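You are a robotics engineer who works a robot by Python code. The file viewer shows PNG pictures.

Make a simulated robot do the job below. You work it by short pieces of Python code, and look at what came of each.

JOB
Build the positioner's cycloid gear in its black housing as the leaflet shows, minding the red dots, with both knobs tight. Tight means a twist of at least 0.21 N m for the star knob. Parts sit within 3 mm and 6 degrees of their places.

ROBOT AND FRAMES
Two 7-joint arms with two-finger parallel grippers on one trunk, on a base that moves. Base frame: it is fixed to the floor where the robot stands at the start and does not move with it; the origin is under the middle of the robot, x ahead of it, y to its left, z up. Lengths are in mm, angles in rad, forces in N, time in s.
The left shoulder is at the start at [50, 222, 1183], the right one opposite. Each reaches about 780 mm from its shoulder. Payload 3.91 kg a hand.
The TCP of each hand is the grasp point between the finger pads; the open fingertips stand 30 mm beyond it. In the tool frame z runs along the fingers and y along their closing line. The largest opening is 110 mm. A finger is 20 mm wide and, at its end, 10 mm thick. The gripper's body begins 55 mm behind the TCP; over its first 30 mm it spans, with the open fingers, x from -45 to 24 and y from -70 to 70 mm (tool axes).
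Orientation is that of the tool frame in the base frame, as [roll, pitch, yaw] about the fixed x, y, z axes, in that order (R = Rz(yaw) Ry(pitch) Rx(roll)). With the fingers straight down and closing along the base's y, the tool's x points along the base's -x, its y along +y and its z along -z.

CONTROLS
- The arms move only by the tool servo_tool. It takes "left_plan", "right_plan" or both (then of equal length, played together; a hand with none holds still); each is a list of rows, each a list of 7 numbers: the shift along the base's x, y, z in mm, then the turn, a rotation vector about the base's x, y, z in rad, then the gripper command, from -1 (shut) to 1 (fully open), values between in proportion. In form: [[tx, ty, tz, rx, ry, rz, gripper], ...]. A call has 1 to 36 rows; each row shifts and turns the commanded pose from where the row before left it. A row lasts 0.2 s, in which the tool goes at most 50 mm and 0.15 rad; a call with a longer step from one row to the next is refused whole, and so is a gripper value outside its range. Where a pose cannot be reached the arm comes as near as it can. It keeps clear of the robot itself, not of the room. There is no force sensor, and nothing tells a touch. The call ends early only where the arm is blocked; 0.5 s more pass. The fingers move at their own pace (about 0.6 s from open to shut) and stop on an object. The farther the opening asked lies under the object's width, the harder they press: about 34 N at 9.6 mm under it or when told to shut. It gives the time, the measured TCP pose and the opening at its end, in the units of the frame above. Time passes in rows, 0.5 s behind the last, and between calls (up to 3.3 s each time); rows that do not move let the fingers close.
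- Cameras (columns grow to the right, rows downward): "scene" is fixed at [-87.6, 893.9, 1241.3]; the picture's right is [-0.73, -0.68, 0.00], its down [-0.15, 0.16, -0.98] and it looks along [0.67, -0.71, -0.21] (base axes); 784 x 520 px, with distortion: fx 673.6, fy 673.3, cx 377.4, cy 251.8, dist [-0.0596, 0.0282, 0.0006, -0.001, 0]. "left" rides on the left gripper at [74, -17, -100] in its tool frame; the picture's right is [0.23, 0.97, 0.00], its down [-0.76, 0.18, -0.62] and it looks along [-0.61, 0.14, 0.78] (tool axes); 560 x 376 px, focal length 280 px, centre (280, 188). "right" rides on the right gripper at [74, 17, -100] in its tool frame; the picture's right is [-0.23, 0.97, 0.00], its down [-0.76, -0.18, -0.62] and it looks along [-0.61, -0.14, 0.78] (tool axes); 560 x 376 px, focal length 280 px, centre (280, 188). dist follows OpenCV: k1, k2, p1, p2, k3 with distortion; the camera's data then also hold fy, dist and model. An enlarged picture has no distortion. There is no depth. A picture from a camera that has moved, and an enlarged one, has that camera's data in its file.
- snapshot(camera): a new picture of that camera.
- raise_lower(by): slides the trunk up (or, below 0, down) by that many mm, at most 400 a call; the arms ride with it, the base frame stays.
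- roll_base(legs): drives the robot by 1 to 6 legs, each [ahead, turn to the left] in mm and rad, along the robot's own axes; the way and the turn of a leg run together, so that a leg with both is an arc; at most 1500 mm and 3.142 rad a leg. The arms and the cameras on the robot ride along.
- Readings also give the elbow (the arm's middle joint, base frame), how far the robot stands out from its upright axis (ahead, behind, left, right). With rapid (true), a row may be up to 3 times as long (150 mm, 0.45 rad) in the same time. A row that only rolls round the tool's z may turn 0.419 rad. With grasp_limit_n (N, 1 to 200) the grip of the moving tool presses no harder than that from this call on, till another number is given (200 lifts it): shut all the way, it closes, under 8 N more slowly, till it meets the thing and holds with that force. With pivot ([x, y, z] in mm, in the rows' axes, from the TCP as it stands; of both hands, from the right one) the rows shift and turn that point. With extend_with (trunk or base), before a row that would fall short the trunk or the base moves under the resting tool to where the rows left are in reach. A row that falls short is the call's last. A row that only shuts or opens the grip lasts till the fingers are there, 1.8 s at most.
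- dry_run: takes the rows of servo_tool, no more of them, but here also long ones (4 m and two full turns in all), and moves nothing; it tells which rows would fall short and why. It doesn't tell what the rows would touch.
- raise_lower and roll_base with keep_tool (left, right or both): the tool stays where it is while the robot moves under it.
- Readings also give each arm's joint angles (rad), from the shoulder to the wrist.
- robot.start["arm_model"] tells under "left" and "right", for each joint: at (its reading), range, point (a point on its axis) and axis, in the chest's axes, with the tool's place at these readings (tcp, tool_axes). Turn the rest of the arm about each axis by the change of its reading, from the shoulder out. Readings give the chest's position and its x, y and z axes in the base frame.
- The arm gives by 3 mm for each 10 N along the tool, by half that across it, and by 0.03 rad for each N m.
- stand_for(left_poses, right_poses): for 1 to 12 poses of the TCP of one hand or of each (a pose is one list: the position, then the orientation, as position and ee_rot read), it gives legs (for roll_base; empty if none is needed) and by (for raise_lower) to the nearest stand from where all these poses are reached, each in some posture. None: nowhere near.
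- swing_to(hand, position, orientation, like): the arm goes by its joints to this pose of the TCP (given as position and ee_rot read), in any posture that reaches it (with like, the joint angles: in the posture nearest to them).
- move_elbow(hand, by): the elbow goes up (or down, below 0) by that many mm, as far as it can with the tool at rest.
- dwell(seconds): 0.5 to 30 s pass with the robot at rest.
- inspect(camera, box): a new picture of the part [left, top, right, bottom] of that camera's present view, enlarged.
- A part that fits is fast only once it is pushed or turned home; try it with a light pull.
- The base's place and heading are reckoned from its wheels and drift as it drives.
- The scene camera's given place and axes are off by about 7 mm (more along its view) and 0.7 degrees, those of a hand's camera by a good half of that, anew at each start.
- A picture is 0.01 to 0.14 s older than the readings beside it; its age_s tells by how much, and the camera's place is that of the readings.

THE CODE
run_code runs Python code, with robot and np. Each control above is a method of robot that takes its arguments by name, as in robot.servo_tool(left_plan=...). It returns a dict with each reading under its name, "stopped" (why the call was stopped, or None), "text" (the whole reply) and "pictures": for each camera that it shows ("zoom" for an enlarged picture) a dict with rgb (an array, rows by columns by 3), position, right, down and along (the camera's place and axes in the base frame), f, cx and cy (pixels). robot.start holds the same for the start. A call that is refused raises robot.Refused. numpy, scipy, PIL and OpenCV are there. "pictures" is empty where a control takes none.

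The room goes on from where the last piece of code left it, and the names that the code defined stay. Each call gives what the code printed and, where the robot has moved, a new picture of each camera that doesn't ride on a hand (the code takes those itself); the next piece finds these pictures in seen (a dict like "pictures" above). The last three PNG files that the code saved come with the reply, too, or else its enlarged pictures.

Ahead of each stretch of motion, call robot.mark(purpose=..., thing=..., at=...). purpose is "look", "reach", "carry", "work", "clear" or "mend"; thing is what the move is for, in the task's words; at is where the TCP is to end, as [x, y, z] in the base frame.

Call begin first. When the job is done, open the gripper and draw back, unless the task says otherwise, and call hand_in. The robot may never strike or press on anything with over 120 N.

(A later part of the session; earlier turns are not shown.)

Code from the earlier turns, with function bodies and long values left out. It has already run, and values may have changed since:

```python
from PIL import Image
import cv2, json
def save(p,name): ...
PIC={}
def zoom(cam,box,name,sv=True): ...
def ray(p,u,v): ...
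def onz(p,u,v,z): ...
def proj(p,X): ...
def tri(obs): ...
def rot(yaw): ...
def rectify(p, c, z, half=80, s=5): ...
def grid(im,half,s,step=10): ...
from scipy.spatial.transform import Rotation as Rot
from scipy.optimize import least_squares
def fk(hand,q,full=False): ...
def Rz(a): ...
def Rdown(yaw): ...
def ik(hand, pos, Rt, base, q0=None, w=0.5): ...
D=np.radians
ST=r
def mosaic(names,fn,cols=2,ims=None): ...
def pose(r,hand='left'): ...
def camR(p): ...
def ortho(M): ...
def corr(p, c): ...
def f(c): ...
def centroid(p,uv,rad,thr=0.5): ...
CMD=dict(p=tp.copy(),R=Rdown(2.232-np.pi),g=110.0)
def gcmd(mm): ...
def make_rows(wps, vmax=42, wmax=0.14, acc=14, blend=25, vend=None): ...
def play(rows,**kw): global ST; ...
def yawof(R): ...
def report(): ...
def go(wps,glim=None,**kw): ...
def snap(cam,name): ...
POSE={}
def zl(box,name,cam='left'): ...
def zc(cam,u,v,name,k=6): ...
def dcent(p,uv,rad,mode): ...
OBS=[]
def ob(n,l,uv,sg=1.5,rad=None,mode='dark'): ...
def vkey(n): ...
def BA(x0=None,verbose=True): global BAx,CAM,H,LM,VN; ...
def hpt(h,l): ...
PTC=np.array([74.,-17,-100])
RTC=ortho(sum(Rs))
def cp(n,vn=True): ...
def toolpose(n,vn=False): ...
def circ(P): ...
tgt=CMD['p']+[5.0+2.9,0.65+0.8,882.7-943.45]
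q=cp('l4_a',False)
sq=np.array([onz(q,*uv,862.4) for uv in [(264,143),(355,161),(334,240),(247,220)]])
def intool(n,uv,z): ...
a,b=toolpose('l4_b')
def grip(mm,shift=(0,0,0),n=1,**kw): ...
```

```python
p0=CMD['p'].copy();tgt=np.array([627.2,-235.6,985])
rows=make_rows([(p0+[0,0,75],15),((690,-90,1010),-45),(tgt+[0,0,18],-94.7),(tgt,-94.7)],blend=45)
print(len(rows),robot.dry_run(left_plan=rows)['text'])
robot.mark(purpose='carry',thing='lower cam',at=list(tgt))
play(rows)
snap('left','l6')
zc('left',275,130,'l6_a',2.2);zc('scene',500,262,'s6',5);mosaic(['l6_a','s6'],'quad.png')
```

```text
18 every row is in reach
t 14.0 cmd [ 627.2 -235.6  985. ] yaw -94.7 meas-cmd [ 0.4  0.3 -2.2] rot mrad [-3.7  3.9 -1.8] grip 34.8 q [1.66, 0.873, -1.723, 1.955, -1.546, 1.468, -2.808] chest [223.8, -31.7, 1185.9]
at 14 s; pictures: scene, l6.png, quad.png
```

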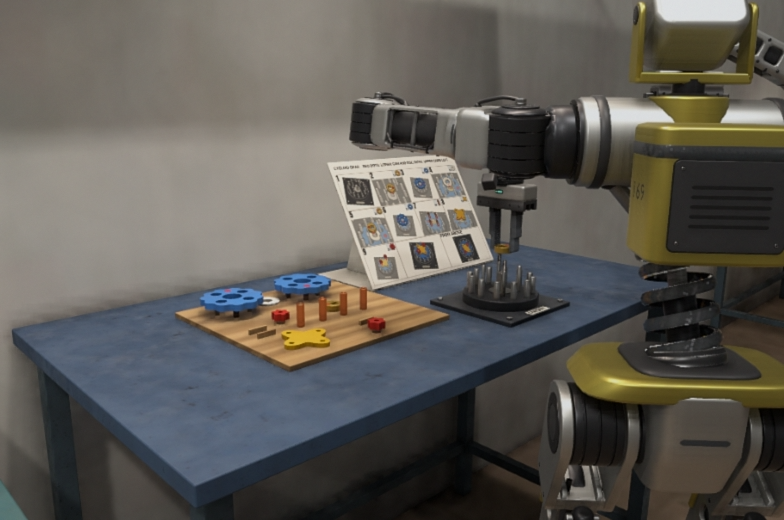

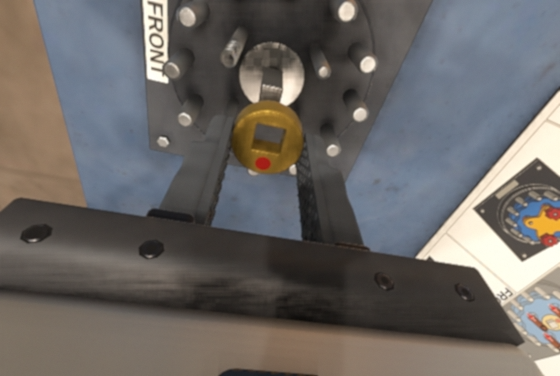

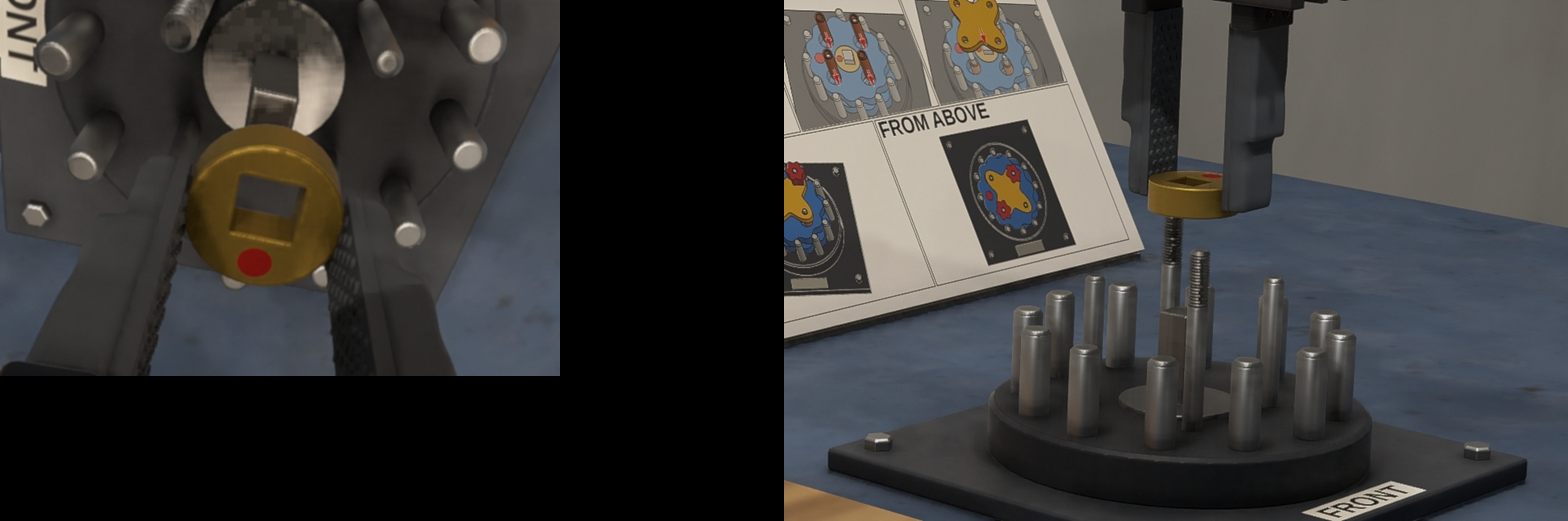

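```python
from scipy.ndimage import map_coordinates, gaussian_filter
def fullview(cam,name):
    p=robot.snapshot(camera=cam)['pictures'][cam];PIC[name]=p;POSE[name]=pose(ST);return p
def edgefit(p,q,X,r,search=1.0,ang=None,sign=0,fitr=True,chan=None,nrm=None,sig=1.0,iters=3):
    # fit a horizontal circle (centre X, radius r) to image edges; returns centre (same z), radius, rms, points
    a=np.asarray(p['rgb']).astype(float);a=gaussian_filter(a,(sig,sig,0))
    g=a.mean(2) if chan is None else a@np.array(chan,float)
    ang=np.linspace(0,2*np.pi,72,endpoint=False) if ang is None else np.asarray(ang)
    X=np.array(X,float);E=np.eye(3) if nrm is None else nrm
    dirs=np.outer(np.cos(ang),E[:,0])+np.outer(np.sin(ang),E[:,1])
    for it in range(iters):
        ts=np.linspace(-search,search,41)
        P=X+dirs[:,None,:]*(r+ts)[None,:,None];uv=proj(q,P)
        ok=(uv[...,0].min(1)>1)&(uv[...,0].max(1)<g.shape[1]-1)&(uv[...,1].min(1)>1)&(uv[...,1].max(1)<g.shape[0]-1)
        v=map_coordinates(g,[uv[...,1]-.5,uv[...,0]-.5],order=1,mode='nearest');d=np.gradient(v,axis=1)
        d=np.abs(d) if sign==0 else d*sign
        k=d[:,1:-1].argmax(1)+1;i=np.arange(len(k));y0,y1,y2=d[i,k-1],d[i,k],d[i,k+1]
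        t=ts[k]+np.clip(0.5*(y0-y2)/(y0-2*y1+y2-1e-9),-1,1)*(ts[1]-ts[0])
        w=np.sqrt(np.clip(y1/np.percentile(y1[ok],70),0,1))*ok
        A=np.c_[np.cos(ang),np.sin(ang),np.ones(len(ang))*(1 if fitr else 0)]
        s=least_squares(lambda x:np.r_[(A@x-t)*w,x[2]*0.01],np.zeros(3),loss='cauchy',f_scale=0.1)
        pts=X+dirs*(r+t)[:,None];res=(A@s.x-t)
        X=X+E[:,0]*s.x[0]+E[:,1]*s.x[1];r=r+s.x[2];search=max(search*0.6,0.35)
    return X,r,np.median(np.abs(res[ok])),pts[ok]
def draw(p,q,P,col=(0,255,0),im=None,rad=1):
    im=np.ascontiguousarray(np.asarray(p['rgb']).astype(np.uint8)).copy() if im is None else im
    for u,v in proj(q,np.atleast_2d(P)):
        if abs(u)<5000 and abs(v)<5000: cv2.circle(im,(int(round((u-.5)*16)),int(round((v-.5)*16))),rad*16,col,-1,cv2.LINE_AA,4)
    return im
def crop(im,uv,h=90,k=1):
    u,v=int(uv[0]),int(uv[1]);P=cv2.copyMakeBorder(im,h,h,h,h,cv2.BORDER_CONSTANT);u=int(np.clip(u,0,im.shape[1]));v=int(np.clip(v,0,im.shape[0]))
    c=P[v:v+2*h,u:u+2*h];return cv2.resize(c,None,fx=k,fy=k,interpolation=cv2.INTER_CUBIC)
fullview('left','l6')
ims=[];FIT={}
guess={('ring',5):(187,14),('ring',6):(173,69),('ring',7):(184,119),('ring',1):(347,9),('ring',0):(368,63),('ring',11):(359,114),('ring',10):(333,149),('in',0):(324,71),('in',1):(230,59)}
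for l,uv in guess.items():
    n='l6_%s%d'%l;p=zc('left',*uv,n);q=cp(n);Xm=hpt(H,l)
    X0=onz(cp('l6'),*uv,Xm[2])
    X,r,e,pts=edgefit(p,q,X0,4.4 if l[0]=='ring' else 2.8,1.2,sign=-1)
    FIT[l]=(n,proj(q,X));print(l,X.round(2),round(r,2),round(e,2),'model',Xm.round(1))
    ims.append(crop(draw(p,q,np.vstack([pts[::2],X])),proj(q,X),80,1.5))
mosaic(None,'quad.png',5,ims)
zc('left',268,137,'l6_cam');zc('left',272,75,'l6_sh');mosaic(['l6_cam','l6_sh'],'q2.png')
```

```text
('ring', 5) [ 575.08 -193.9   904.44] 4.04 0.05 model [ 576.7 -193.8  904.4]
('ring', 6) [ 564.22 -224.    904.44] 4.29 0.1 model [ 565.8 -224.1  904.4]
('ring', 7) [ 569.74 -255.65  904.44] 4.37 0.11 model [ 571.5 -255.7  904.4]
('ring', 1) [ 661.11 -178.    904.44] 4.27 0.1 model [ 683.9 -202.8  904.4]
('ring', 0) [ 681.93 -202.47  904.44] 4.31 0.1 model [ 689.6 -234.4  904.4]
('ring', 11) [ 687.72 -234.45  904.44] 4.18 0.07 model [ 678.8 -264.7  904.4]
('ring', 10) [ 677.03 -264.43  904.44] 4.36 0.1 model [ 654.2 -285.4  904.4]
('in', 0) [ 653.08 -205.94  922.25] 2.49 0.08 model [ 654.9 -206.3  922.3]
('in', 1) [ 604.08 -201.88  941.63] 3.35 0.16 model [ 604.7 -202.1  941.6]
at 14 s; pictures: quad.png, q2.png
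```

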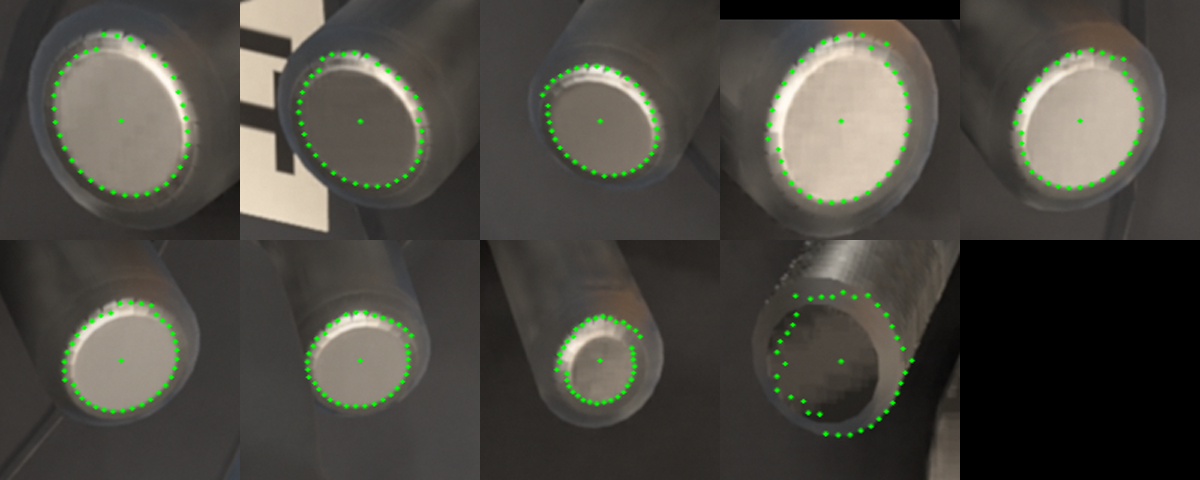

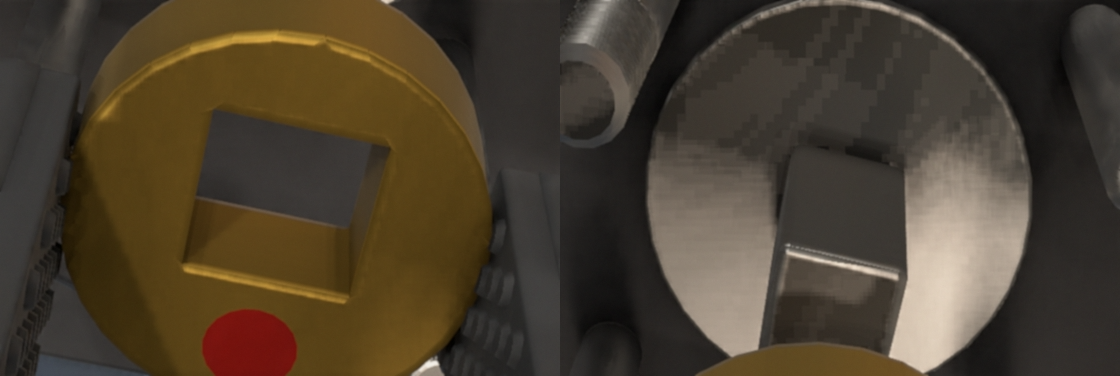

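```python
import inspect as _i
ren={('ring',1):('ring',2),('ring',0):('ring',1),('ring',11):('ring',0),('ring',10):('ring',11)}
offs=[(-1.3,2),(-3,5),(-2,4),(3,4),(2,4),(3,3),(2,4),(2,6),(-11,2)]
for (l,(n,uv)),o in zip(FIT.items(),offs): ob(n,ren.get(l,l),uv+o,1.5)
zc('scene',503,248,'s6_cam');save(PIC['s6_cam'],'a.png')
zc('right',500,45,'r6_a',4);save(PIC['r6_a'],'b.png')
```

```text
at 14 s; pictures: a.png, b.png
```

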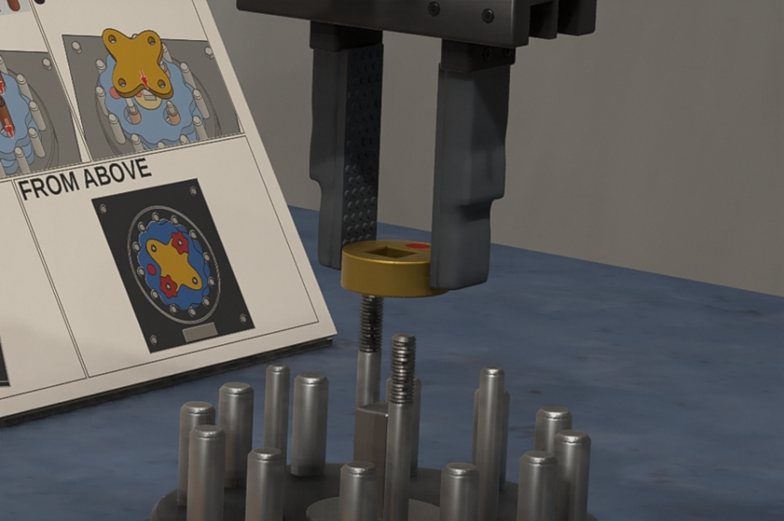

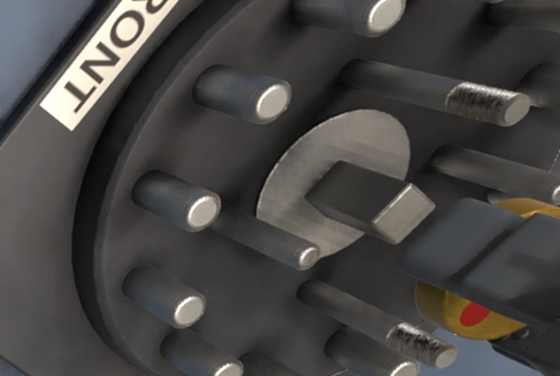

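```python
def BA(verbose=True):
    global H,LM,CAM,VN
    lms=sorted({o[1] for o in OBS if isinstance(o[1],str)})
    views=sorted({vkey(o[0]) for o in OBS if o[0][0]!='s'})
    hk=list(H)
    def init(l):
        if l in LM: return LM[l]
        oo=[(cp(n),*uv) for n,l2,uv,_ in OBS if l2==l];return tri(oo)[0] if len(oo)>1 else onz(*oo[0],865)
    x=np.r_[CAM['l'],CAM['r'],CAM['s'],np.zeros(6),list(H.values()),np.concatenate([init(l) for l in lms]),np.concatenate([VN.get(v,np.zeros(6)) for v in views])]
    def unpack(x):
        cam=dict(l=x[:6],r=x[6:12],s=x[12:18]);stn={'0':x[18:21],'1':x[21:24]};h=dict(zip(hk,x[24:24+len(hk)]));i=24+len(hk)
        lm={l:x[i+3*k:i+3*k+3] for k,l in enumerate(lms)};i+=3*len(lms)
        vn={v:x[i+6*k:i+6*k+6] for k,v in enumerate(views)}
        return cam,stn,h,lm,vn
    R0={n:ortho(camR(PIC[n])) for n in {o[0] for o in OBS}}
    def f(x,det=False):
        cam,stn,h,lm,vn=unpack(x);out=[];cache={}
        RM={k:Rot.from_rotvec(v[3:]).as_matrix() for k,v in list(cam.items())+list(vn.items())}
        for n,l,uv,sg in OBS:
            tool=(not isinstance(l,str)) and l[0]=='tool';key=(n,tool);p=PIC[n]
            if key not in cache:
                c=p['position']+R0[n]@cam[n[0]][:3];R=R0[n]@RM[n[0]]
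                if n[0]!='s' and not tool:
                    v=vkey(n);c=c+R@vn[v][:3];R=R@RM[v]
                    if v[1:] in stn:
                        st=stn[v[1:]];B=Rz(st[2]);c=B@c+[st[0],st[1],0];R=B@R
                cache[key]=(c,R)
            c,R=cache[key]
            if isinstance(l,str): X=lm[l]
            elif tool:
                t=np.array(l[1],float);t[0]*=h['fx']/10;t[1]+=np.sign(t[1])*h['fg']
                if n[0]=='s': X=POSE[n][0]+POSE[n][1]@t
                else: X=p['position']+R0[n]@RTC.T@(t-PTC)
            else: X=hpt(h,l)
            d=R.T@(X-c);out.append((np.array([p['cx'],p['cy']])+p['f']*d[:2]/d[2]-uv)/sg)
        if det: return out
        pr=[cam['l'][:3]/5,cam['l'][3:]/0.006,cam['r'][:3]/5,cam['r'][3:]/0.006,cam['s'][:3]/20,cam['s'][3:]/0.025]
        for v in stn.values(): pr.append(v/[15,15,0.03])
        for v in vn.values(): pr.append(v/[.7,.7,.7,.0012,.0012,.0012])
        pr.append([(h['fx']-10)/0.3,h['fg']/0.7])
        return np.r_[np.concatenate(out),np.concatenate(pr)]
    s=least_squares(f,x,loss='soft_l1',x_scale='jac');CAM,stn,H,LM,VN=unpack(s.x)
    if verbose:
        np.set_printoptions(suppress=True,linewidth=160)
        print('cost',s.cost.round(1),'n',len(OBS));print({k:v.round(4) for k,v in CAM.items()})
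        print({k:round(float(v),4 if k=='phi' else 2) for k,v in H.items()});print({k:v.round(1).tolist() for k,v in LM.items()})
        print({k:v[:3].round(1).tolist() for k,v in VN.items() if k[0]=='l'})
        for o,e in zip(OBS,f(s.x,True)):
            if np.linalg.norm(e)>2: print('res',o[0],o[1],(e*o[3]).round(1))
ob('l6_cam','hd6',(250,347),1.5);ob('s6_cam','hd6',(419,245),0.7,(17,5),'red');ob('r6_a','hd6',(477,311),3)
for k,uv in zip([6,7,8],[(270,103),(201,212),(187,312)]): ob('r6_a',('ring',k),uv,1.5)
for k,uv in zip([1,2,3],[(515,108),(308,256),(444,355)]): ob('r6_a',('in',k),uv,1.5)
ob('l4_a','dot1',(282,262),1,30,'red')
w=48.2/2;ob('l4_a',('tool',(10,-w,30)),(139,110),2);ob('l4_a',('tool',(10,w,30)),(431,176),2)
ob('l6_sh',('sh',1),(226,247),3);ob('l6_sh',('sh',0),(343,273),3)
BA()
q=cp('l6_cam');zt=LM['hd6'][2]
sq=np.array([onz(q,*uv,zt) for uv in [(213,106),(391,147),(349,303),(182,269)]]);print(sq.round(2),sq.mean(0))
print('sides',np.linalg.norm(np.roll(sq,-1,0)-sq,axis=1),[round(np.degrees(np.arctan2(d[1],d[0])),1) for d in np.roll(sq,-1,0)-sq])
for dz in (11,12,13):
    bt=np.array([onz(q,*uv,zt-dz) for uv in [(196,199),(350,229)]]);print(dz,bt.round(2),np.linalg.norm(bt[0]-bt[1]))
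q=cp('l6_sh');sh=np.array([onz(q,*uv,H['zh']-1) for uv in [(221,250),(346,277)]]);print('shaft',sh,np.linalg.norm(sh[0]-sh[1]))
a,b=toolpose('l6_cam');print(a,b.T@(LM['hd6']-a))
```

```text
cost 37.7 n 149
{'l': array([5.6759, 2.7426, 1.2538, 0.0002, 0.0073, 0.0014]), 'r': array([ 0.6344, -1.3326, -3.309 , -0.0011,  0.0041, -0.0025]), 's': array([-21.9699,   0.541 ,  17.8015,  -0.0025,   0.0172,  -0.0022])}
{'x': 626.96, 'y': -228.74, 'phi': -0.0832, 'R': 62.06, 'r': 35.51, 'zr': 905.2, 'zp': 923.08, 'zs': 942.25, 'zh': 909.89, 'h': 6.35, 'fx': 9.74, 'fg': 1.07}
{'dot1': [757.4, 52.2, 862.3], 'dot2': [833.7, 50.7, 862.1], 'hd6': [626.2, -244.1, 962.2], 'knob1': [681.8, 78.7, 871.1], 'knob2': [838.1, 161.7, 871.2], 'sl1': [797.7, 149.1, 892.2], 'sl2': [795.0, 98.7, 891.6], 'sl3': [791.4, 48.7, 892.1], 'sl4': [788.1, -0.9, 892.2], 'stA': [771.0, 200.1, 858.1], 'stB': [742.4, 158.8, 858.1], 'stC': [701.2, 187.5, 858.0], 'stD': [729.8, 228.8, 858.0]}
{'l0': [-0.1, 0.1, -0.0], 'l1': [0.2, 0.1, -0.2], 'l2': [-0.3, -0.2, -0.3], 'l3': [-0.7, 0.2, 0.4], 'l4': [1.0, 0.3, 0.0], 'l6': [0.6, -0.1, 0.2]}
res s6_cam hd6 [-1.7  0.1]
[[ 620.9  -221.91  962.16]
 [ 635.3  -223.34  962.16]
 [ 634.13 -238.29  962.16]
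 [ 619.76 -237.04  962.16]] [ 627.52260375 -230.14678045  962.16320966]
sides [14.46683786 14.99532617 14.43178    15.17002131] [np.float64(-5.7), np.float64(-94.4), np.float64(175.0), np.float64(85.7)]
11 [[ 620.09 -236.39  951.16]
 [ 634.09 -237.38  951.16]] 14.03604777439981
12 [[ 620.07 -236.95  950.16]
 [ 634.18 -237.94  950.16]] 14.142293772473378
13 [[ 620.05 -237.51  949.16]
 [ 634.26 -238.5   949.16]] 14.24853977054706
shaft [[ 620.85702396 -222.23311791  908.8864156 ]
 [ 634.09447519 -223.0815143   908.8864156 ]] 13.264610491651649
[ 626.45662415 -236.60543851  983.08230183] [-7.34509344  0.49304237 20.95313155]
at 14 s; pictures: none, as the robot has not moved
```

```python
def held(n,X):   # world point -> fixed coordinates in the hand camera
    q=cp(n);return (np.array(X)-q['position'])@camR(q)
def unheld(q,Xc): return q['position']+np.array(Xc)@camR(q).T
HOLE=held('l6_cam',sq)
tgt=CMD['p']+[-0.5,1.5,-37.5]
robot.mark(purpose='carry',thing='lower cam',at=list(tgt))
go([(tgt,-94.3)],vmax=16,acc=8,vend=4)
def reg(v,pins,show=True,cam='left',rr=3.95):
    # register view v on the housing's pin tops
    fullview(cam,v);VN[v]=np.zeros(6);obs=[];ims=[]
    for l in pins:
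        Xm=hpt(H,l);uv=proj(cp(v),Xm)
        if not(4<uv[0]<556 and 4<uv[1]<372): continue
        n='%s_%s%d'%(v,*l);p=zc(cam,*uv,n);q=cp(n);r0=rr if l[0]=='ring' else 2.15
        away=np.arctan2(*(Xm-q['position'])[1::-1]);ang=away+np.radians(np.linspace(-105,105,50))
        if l[0]=='ring':
            X,_,_,_=edgefit(p,q,Xm,4.2,2.4,sign=-1,fitr=False,iters=4)
        else: X,_,_,_=edgefit(p,q,Xm,2.5,1.8,sign=-1,fitr=False,iters=4)
        X,r,e,pts=edgefit(p,q,X,r0,0.7,ang=ang,sign=-1,fitr=False)
        obs.append((n,l,proj(q,X),e));ims.append(crop(draw(p,q,np.vstack([pts[::2],X])),proj(q,X),80,1.25))
    def f(x):
        return np.r_[np.concatenate([(proj(corr(cp(n,False),x),hpt(H,l))-uv)/1.5 for n,l,uv,e in obs]),x[:3]/1.5,x[3:]/0.0012]
    s=least_squares(f,np.zeros(6),loss='soft_l1');VN[v]=s.x
    print('reg',v,s.x[:3].round(2),(s.x[3:]*1000).round(1),'res px',{l[0][0]+str(l[1]):r.round(1).tolist() for (n,l,_,_),r in zip(obs,s.fun[:-6].reshape(-1,2)*1.5)})
    if show: mosaic(None,'pins.png',6,ims)
    return obs
o7=reg('l7',[('ring',k) for k in (0,1,2,3,4,5,6,7)]+[('in',0)])
hw=unheld(cp('l7'),HOLE);print('hole',hw.mean(0),'shaft',H['x'],H['y'],H['zh'])
save(PIC['l7'],'l7.png');zc('scene',500,265,'s7');zc('left',268,137,'l7_cam');mosaic(['l7_cam','s7'],'quad.png')
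```

```text
t 15.5 cmd [ 626.7 -234.1  947.5] yaw -94.3 meas-cmd [ 1.3 -1.6 -1.6] rot mrad [-2.7  4.8  1.2] grip 34.8 q [1.616, 0.864, -1.787, 1.948, -1.609, 1.386, -2.791] chest [222.1, -30.9, 1185.1]
reg l7 [-0.49  0.37 -0.31] [ 0.3 -0.2  0.3] res px {'r0': [-0.3, -0.5], 'r1': [0.2, -0.1], 'r2': [1.0, 0.2], 'r5': [-0.5, 0.8], 'r6': [0.3, -0.2], 'r7': [-0.5, -1.2], 'i0': [-0.1, 0.6]}
hole [ 627.10853669 -228.7514926   927.01462692] shaft 626.9616792579968 -228.74411100101423 909.8864156010126
at 15 s; pictures: scene, pins.png, l7.png, quad.png
```

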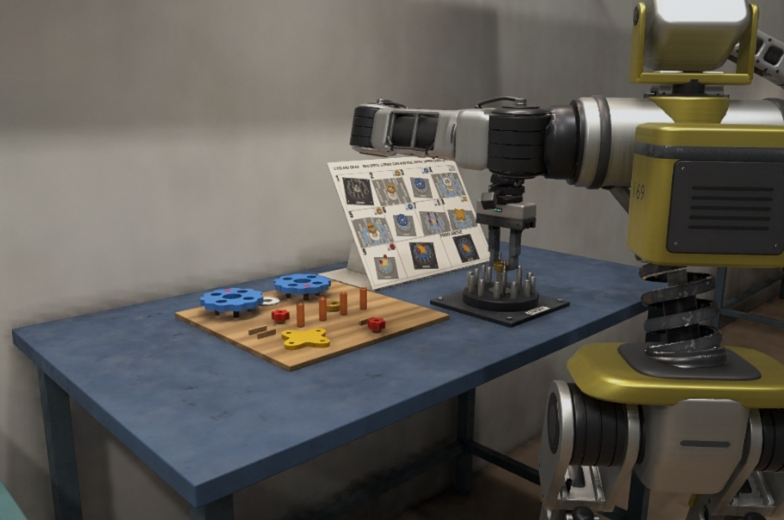

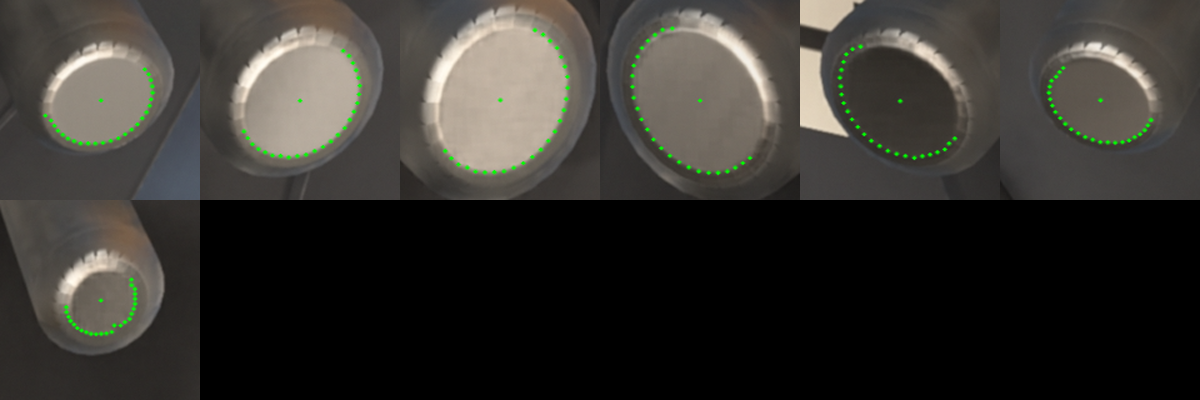

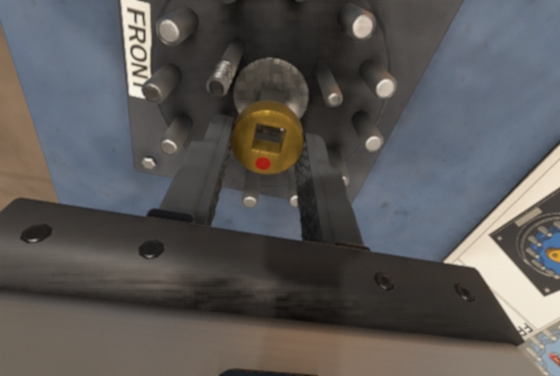

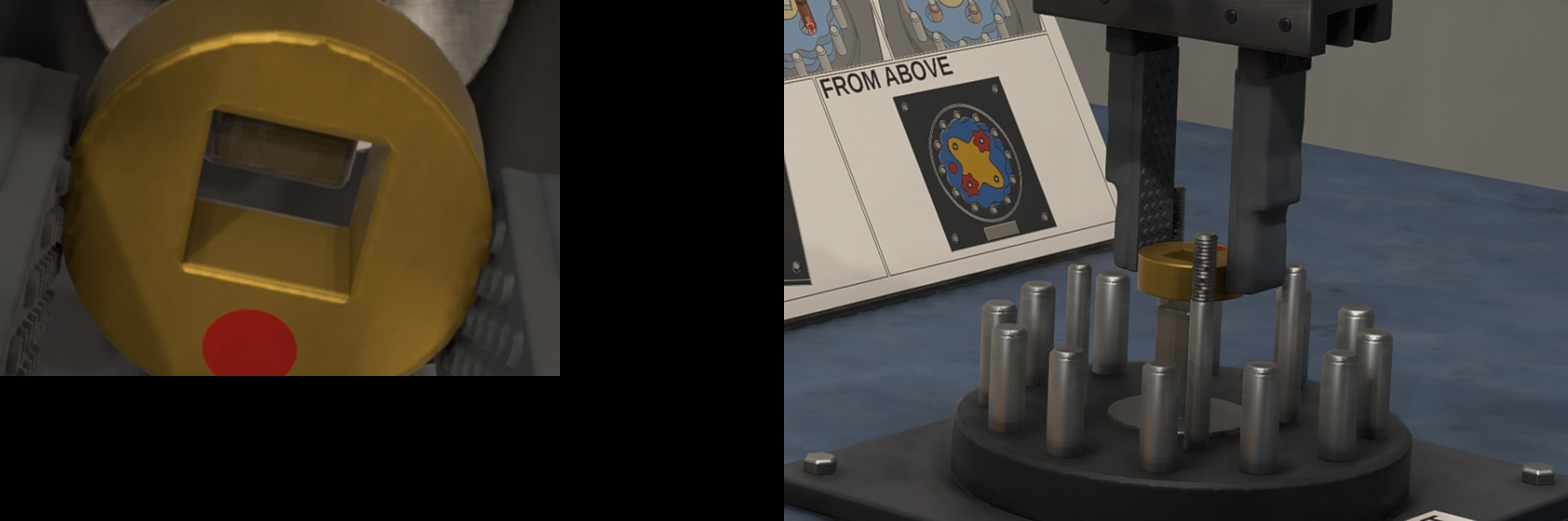

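```python
q=cp('l7_cam')
print('shaft far edge',[onz(q,*uv,H['zh']-0.3).round(2) for uv in [(205,157),(347,189)]])
print('hole bottom far edge',[onz(q,*uv,927-12).round(2) for uv in [(196,199),(350,229)]])
def zat(n,uv,xy):
    o,d=ray(cp(n),*uv);t=(np.array(xy)-o[:2])@d[:2]/(d[:2]@d[:2]);X=o+t*d;return X[2],np.cross(np.r_[d[:2]/np.linalg.norm(d[:2]),0],np.r_[X[:2]-xy,0])[2]
C=np.array([H['x'],H['y']])
X,r,e,pts=edgefit(PIC['l6_sh'],cp('l6_sh'),[*C,872],22.5,2.5,sign=-1);print('plate',X,r,e)
print('plate z',zat('s_hous',(388,324),C))
for k,uv in [(4,(367,383)),(5,(487,384)),(3,(256,365))]: print(k,zat('s_hous',uv,hpt(H,('ring',k))[:2]))
im=draw(PIC['s7'],cp('s7'),np.vstack([hw,hw-[0,0,12],[hpt(H,('sh',k)) for k in range(4)],[hpt(H,('ring',k)) for k in range(12)],[hpt(H,('in',k)) for k in range(4)]]))
Image.fromarray(cv2.resize(im[200:480,150:640],None,fx=2.2,fy=2.2,interpolation=cv2.INTER_CUBIC)).save('a.png')
```

```text
shaft far edge [array([ 620.03, -234.22,  909.59]), array([ 633.41, -235.41,  909.59])]
hole bottom far edge [array([ 619.73, -235.65,  915.  ]), array([ 633.85, -236.49,  915.  ])]
plate [ 626.91383061 -228.7600389   872.        ] 23.61357370202245 0.05817874211813889
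plate z (np.float64(871.4498357649423), np.float64(1.3323380900625965))
4 (np.float64(871.7438736483667), np.float64(-0.5608562402758949))
5 (np.float64(871.9934359491256), np.float64(-0.6262922137391465))
3 (np.float64(871.6410376147718), np.float64(-0.39746811421694955))
at 15 s; pictures: a.png
```

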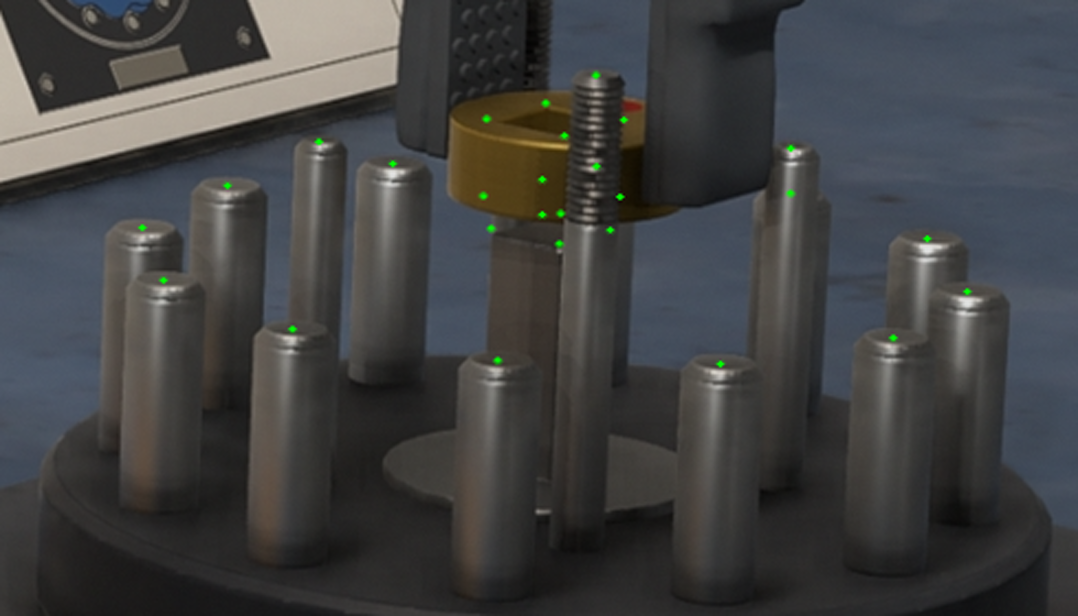

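```python
def big(im,box,k):
    l,t,r,b=box;return cv2.resize(im[t:b,l:r],None,fx=k,fy=k,interpolation=cv2.INTER_CUBIC)
def overlay(n,curves,box,k,fn=None,gain=1.0):
    p=PIC[n];q=cp(n);im=np.clip(big(np.asarray(p['rgb']).astype(np.uint8),box,k)*gain,0,255).astype(np.uint8).copy()
    for c in curves:
        uv=(proj(q,np.atleast_2d(c))-np.array(box[:2]))*k-.5
        for u,v in uv: cv2.circle(im,(int(u*16),int(v*16)),14,(0,255,0),-1,cv2.LINE_AA,4)
    if fn: Image.fromarray(im).save(fn)
    return im
def ring(c,r,n=60): a=np.linspace(0,2*np.pi,n,endpoint=False);return np.array(c)+np.c_[r*np.cos(a),r*np.sin(a),0*a]
def poly(P,n=8): P=np.array(P);return np.concatenate([np.linspace(a,b,n,endpoint=False) for a,b in zip(P,np.roll(P,-1,0))])
def square(c,h,phi): return poly([np.array(c)+h*2**.5*np.array([np.cos(phi+np.pi/4+k*np.pi/2),np.sin(phi+np.pi/4+k*np.pi/2),0]) for k in range(4)])
hc=hw.mean(0);cc=hc+3*np.array([np.cos(D(-94.8)),np.sin(D(-94.8)),0])
a=overlay('s7',[ring(cc,17.8),ring(cc-[0,0,12],17.8),square([*C,H['zh']],6.6,H['phi']),square(hc,7.2,H['phi'])],(335,230,475,340),6,'a.png',1.5)
b=overlay('l7_cam',[ring(cc,17.8,120),ring(cc-[0,0,12],17.8,120),square([*C,H['zh']],6.6,H['phi']),square(hc,7.0,H['phi']),square(hc-[0,0,12],7.0,H['phi'])],(0,0,560,376),1.8,'b.png',1.5)
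```

```text
at 15 s; pictures: a.png, b.png
```

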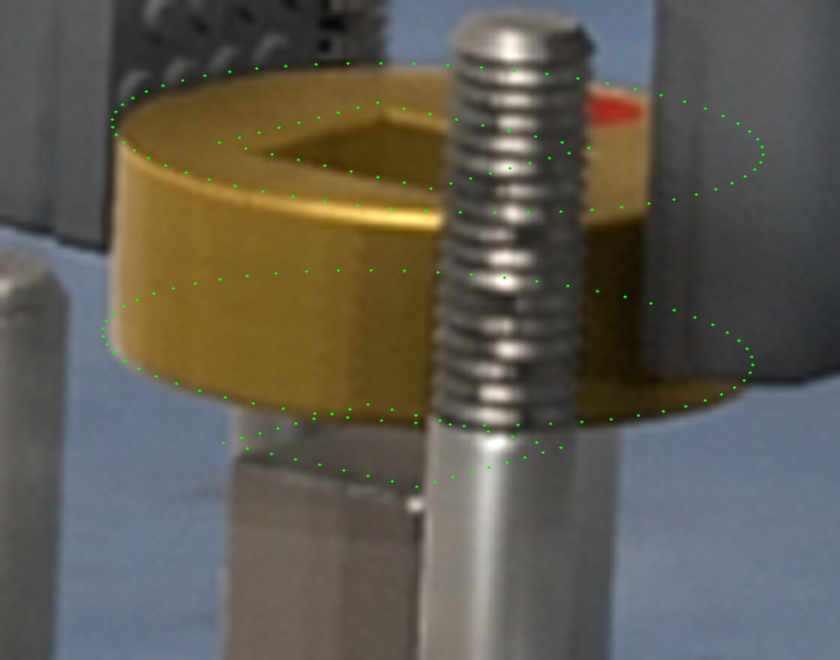

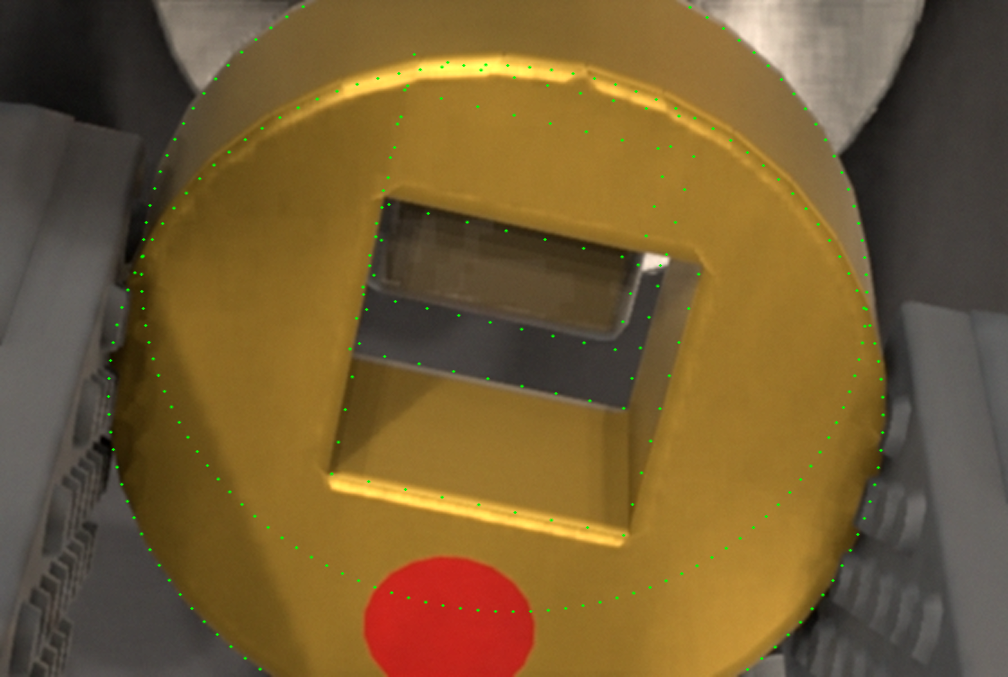

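```python
H['zh']=909.2
tgt=CMD['p']+[-0.1,0.2,-10]
robot.mark(purpose='carry',thing='lower cam',at=list(CMD['p']+[0,0,-43]))
go([(tgt,-94.3)],vmax=3.5,acc=3,vend=3)
o8=reg('l8',[('ring',k) for k in (0,1,2,5,6,7)],show=False)
hw=unheld(cp('l8'),HOLE);print('hole',hw.mean(0))
zc('scene',500,265,'s8');zc('left',268,137,'l8_cam');mosaic(['l8_cam','s8'],'quad.png')
```

```text
t 16.5 cmd [ 626.6 -233.9  937.5] yaw -94.3 meas-cmd [ 1.4 -0.9 -1.2] rot mrad [-2.7  4.8  1.2] grip 34.8 q [1.593, 0.859, -1.798, 1.939, -1.632, 1.367, -2.789] chest [222.1, -30.8, 1185.1]
reg l8 [ 0.78 -0.37  0.26] [ 0.2 -0.3  0.8] res px {'r0': [-0.4, -0.3], 'r1': [0.1, 0.1], 'r2': [0.9, 0.4], 'r5': [-0.2, 0.5], 'r6': [0.3, -0.1], 'r7': [-0.9, -1.0]}
hole [ 626.81669751 -228.8498046   915.96399756]
at 17 s; pictures: scene, quad.png
```

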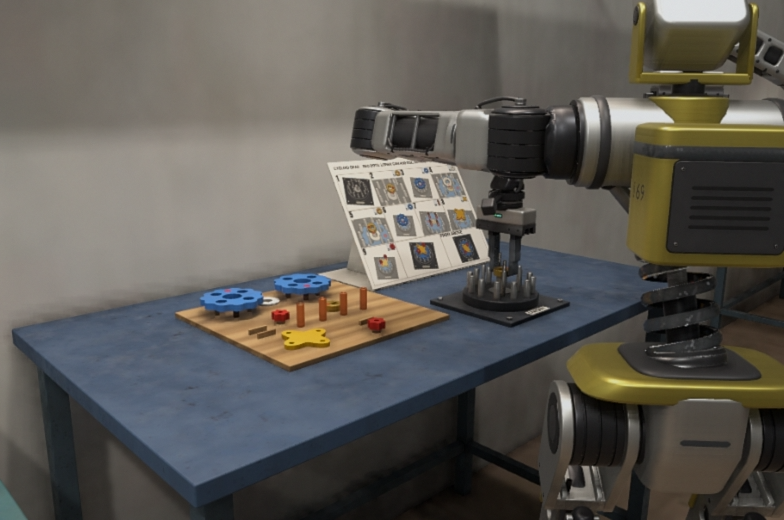

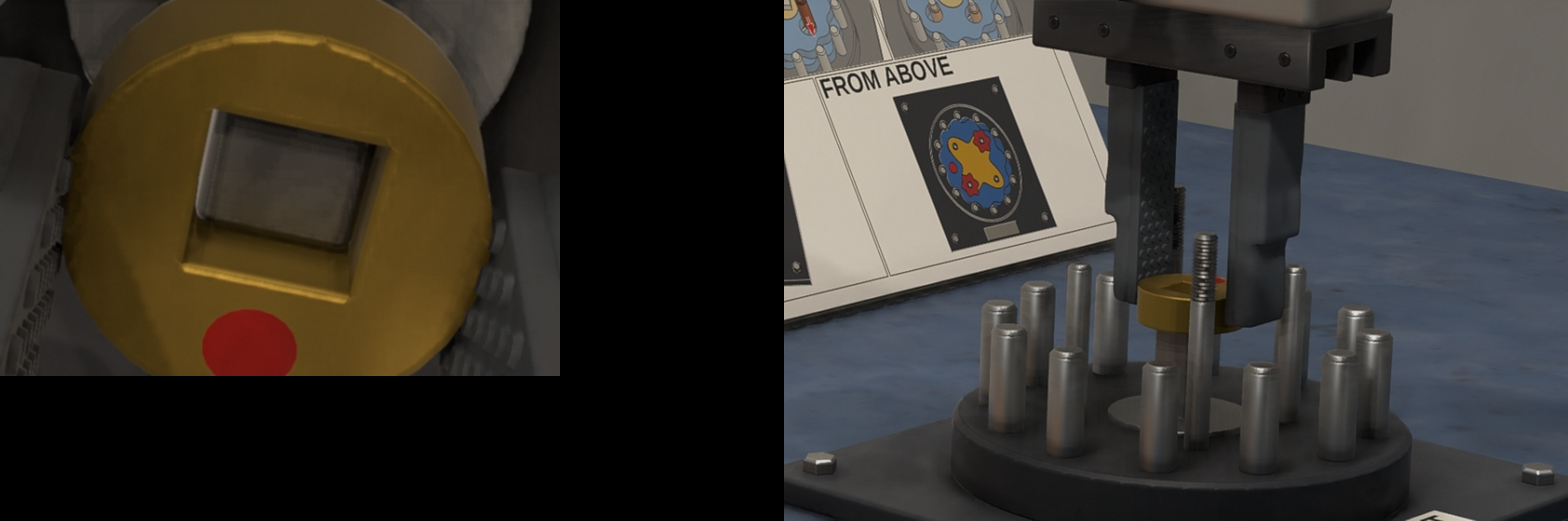

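```python
go([(CMD['p']+[0,0,-33],-94.3)],vmax=10,acc=6,vend=3)
o9=reg('l9',[('ring',k) for k in (0,1,6,7,9,10,11)],show=False)
hw=unheld(cp('l9'),HOLE);print('hole',hw.mean(0))
zc('scene',500,275,'s9');zc('left',268,137,'l9_cam');mosaic(['l9_cam','s9'],'quad.png')
```

```text
t 17.8 cmd [ 626.6 -233.9  904.5] yaw -94.3 meas-cmd [ 0.5 -0.3 -0.2] rot mrad [-1.  -0.5  0.3] grip 34.8 q [1.529, 0.841, -1.824, 1.913, -1.695, 1.312, -2.784] chest [222.1, -30.4, 1185.2]
reg l9 [-0.74 -1.55 -0.63] [-2.1  0.2 -0.4] res px {'r0': [-4.1, -2.1], 'r1': [-3.6, -0.0], 'r6': [0.1, -0.8], 'r7': [-1.0, -2.8], 'r9': [6.3, 11.8], 'r10': [11.2, 1.2], 'r11': [14.0, 12.8]}
hole [ 626.85166692 -228.85209405  885.1245839 ]
at 18 s; pictures: scene, quad.png
```

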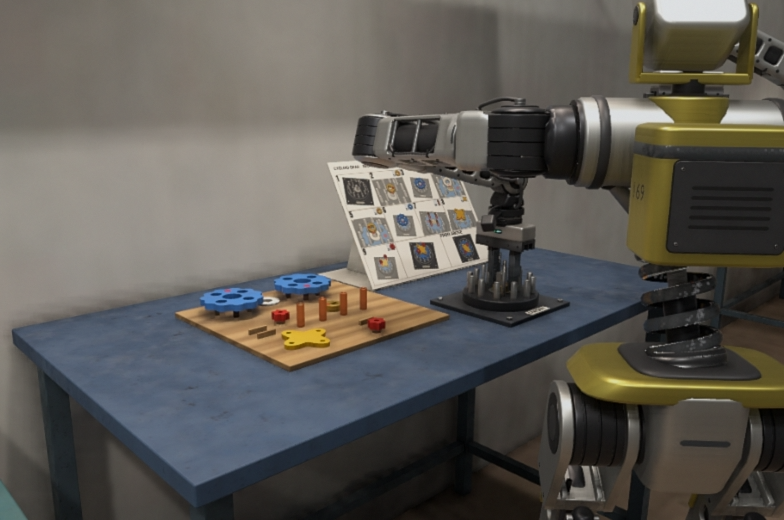

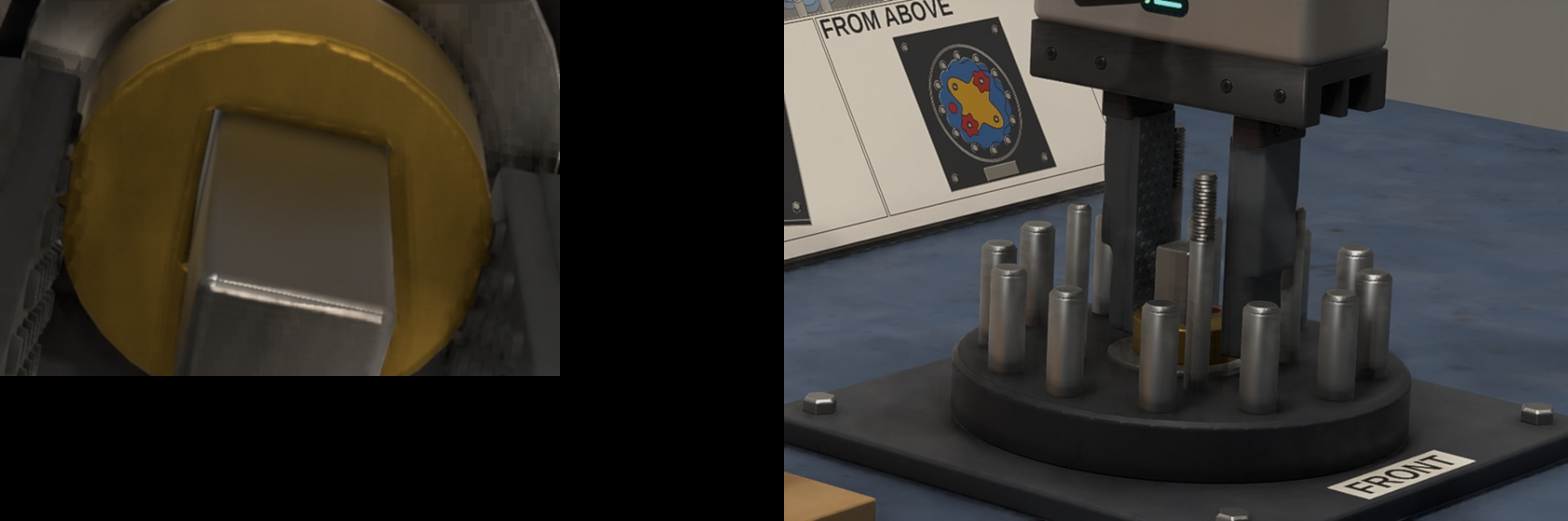

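```python
ed=np.array([np.cos(H['phi']-np.pi/2),np.sin(H['phi']-np.pi/2),0])  # toward 'right'
cc=np.r_[C,884.5]+3*ed
overlay('s9',[ring(cc,17.8),ring(cc-[0,0,12],17.8),ring(np.r_[C,872.3],23.6)],(310,285,470,385),6,'a.png',1.8)
def fitdisc(n,holes,bore,dot,z0):
    p=PIC[n];q=cp(n)
    for z in (z0,):
        hs=[edgefit(p,q,onz(q,*uv,z),10.5,2.0,sign=1) for uv in holes]
    uv=[proj(q,h[0]) for h in hs]
    def rad(z):
        P=np.array([onz(q,*u,z) for u in uv]);return P,np.linalg.norm(P-P.mean(0),axis=1).mean()
    zs=np.linspace(870,905,71);z=zs[np.argmin([abs(rad(z)[1]-H['r']) for z in zs])];P,_=rad(z)
    b=edgefit(p,q,P.mean(0),18.3,2.0,sign=1);d=onz(q,*dcent(p,dot,(32,10),'red'),z)
    print(n,'z',z,'centre',P.mean(0).round(1),'bore',b[0].round(1),round(b[1],2),'hole r',[round(edgefit(p,q,x,10.4,1,sign=1)[1],2) for x in P],'angles',np.degrees(np.arctan2(*(P-P.mean(0))[:,1::-1].T)).round(1),'dot',np.degrees(np.arctan2(*(d-P.mean(0))[1::-1])).round(1),np.linalg.norm(d-P.mean(0)).round(1))
    return P.mean(0)
dA=fitdisc('s_discA',[(186,219),(374,199),(419,247),(224,269)],(301,233),(270,195),884)
dB=fitdisc('s_discB',[(214,121),(370,108),(408,148),(247,161)],(310,134),(340,167),884)
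q=cp('s_discB');print('washer',onz(q,88,264,854))
```

```text
s_discA z 882.5 centre [949.7 184.5 882.5] bore [949.7 184.6 882.5] 18.35 hole r [np.float64(10.43), np.float64(10.41), np.float64(10.4), np.float64(10.45)] angles [  21.2  -68.8 -158.8  111.2] dot -23.9 40.4
s_discB z 882.5 centre [939.   19.6 882.5] bore [939.1  19.7 882.5] 18.33 hole r [np.float64(10.4), np.float64(10.42), np.float64(10.36), np.float64(10.39)] angles [  16.2  -73.8 -163.9  106.1] dot 151.3 39.5
washer [954.70193976  96.20168824 854.        ]
at 18 s; pictures: a.png
```

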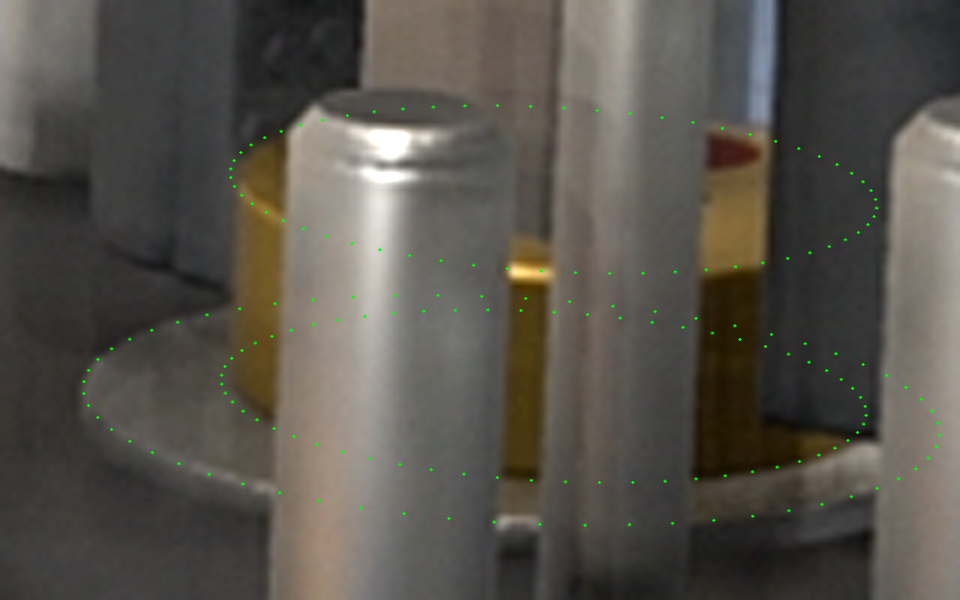

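```python
def dirv(deg): return np.array([np.cos(D(deg)),np.sin(D(deg)),0])
gA=np.r_[dA[:2],0]+35.5*dirv(-23.8)
p0=CMD['p'].copy()
wps=[(p0+[0,0,95],-94.3,48),((800,-30,1000),-10,52),(gA+[0,0,985],66.2,52),(gA+[0,0,940],66.2,52)]
rows=make_rows(wps,blend=35);print(len(rows))
print(robot.dry_run(left_plan=rows+[[0,0,-33,0,0,0,0]])['text'])
base=(222.1,-30.4,-0.912,1185)
for z in (906,940,985): print(ik('left',gA+[0,0,z],Rdown(D(66.2)),base))
```

```text
25
every row is in reach
(array([ 1.39257599,  1.37139436, -1.82248667,  0.61177434, -1.23415071,  1.30130448, -1.875301  ]), np.float64(0.005057569549025109), array([ 702.47626084,  182.39064341, 1166.25355275]))
(array([ 1.5309214 ,  1.41507344, -1.81741372,  0.6704664 , -1.34795548,  1.3895902 , -1.83831749]), np.float64(0.003911807311563052), array([ 698.36826502,  192.80088149, 1177.48952049]))
(array([ 1.679546  ,  1.44121113, -1.77028195,  0.7028554 , -1.49154941,  1.52225889, -1.81583636]), np.float64(0.003312488581511526), array([ 695.28206461,  199.36921303, 1187.31421927]))
at 18 s; pictures: scene
```

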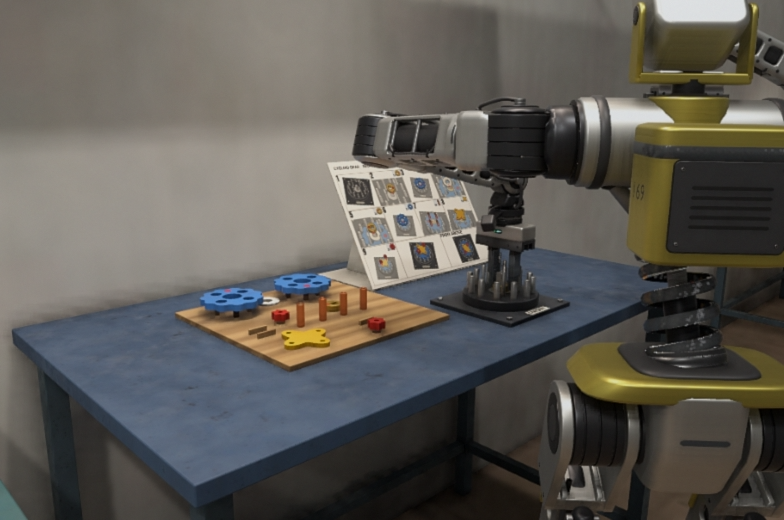

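```python
robot.mark(purpose='clear',thing='lower cam',at=list(p0+[0,0,100]))
grip(47)
robot.mark(purpose='reach',thing='lower disc',at=list(gA+[0,0,935]))
wps=[(p0+[0,0,108],-94.3,48),((800,-30,1005),-14,52),(gA+[0,0,985],66.2,52),(gA+[0,0,935],66.2,52)]
go(wps,blend=35)
fullview('left','l10');save(PIC['l10'],'a.png')
zc('scene',225,285,'s10');zc('scene',500,280,'s10_h');mosaic(['s10','s10_h'],'quad.png')
```

```text
t 18.4 cmd [ 626.6 -233.9  904.5] yaw -94.3 meas-cmd [-1.8 -1.6 -0.9] rot mrad [-2.9  0.8 -0.7] grip 46.7 q [1.529, 0.838, -1.826, 1.916, -1.698, 1.311, -2.779] chest [222.0, -30.9, 1185.1]
t 24.1 cmd [982.22 170.19 935.  ] yaw 66.2 meas-cmd [-0.12  2.41 -1.8 ] rot mrad [ 1.5  3.3 -3.8] grip 52.5 q [1.41, 1.415, -1.679, 0.665, -1.375, 1.391, -1.845] chest [222.0, -30.8, 1185.4]
at 24 s; pictures: scene, a.png, quad.png
```

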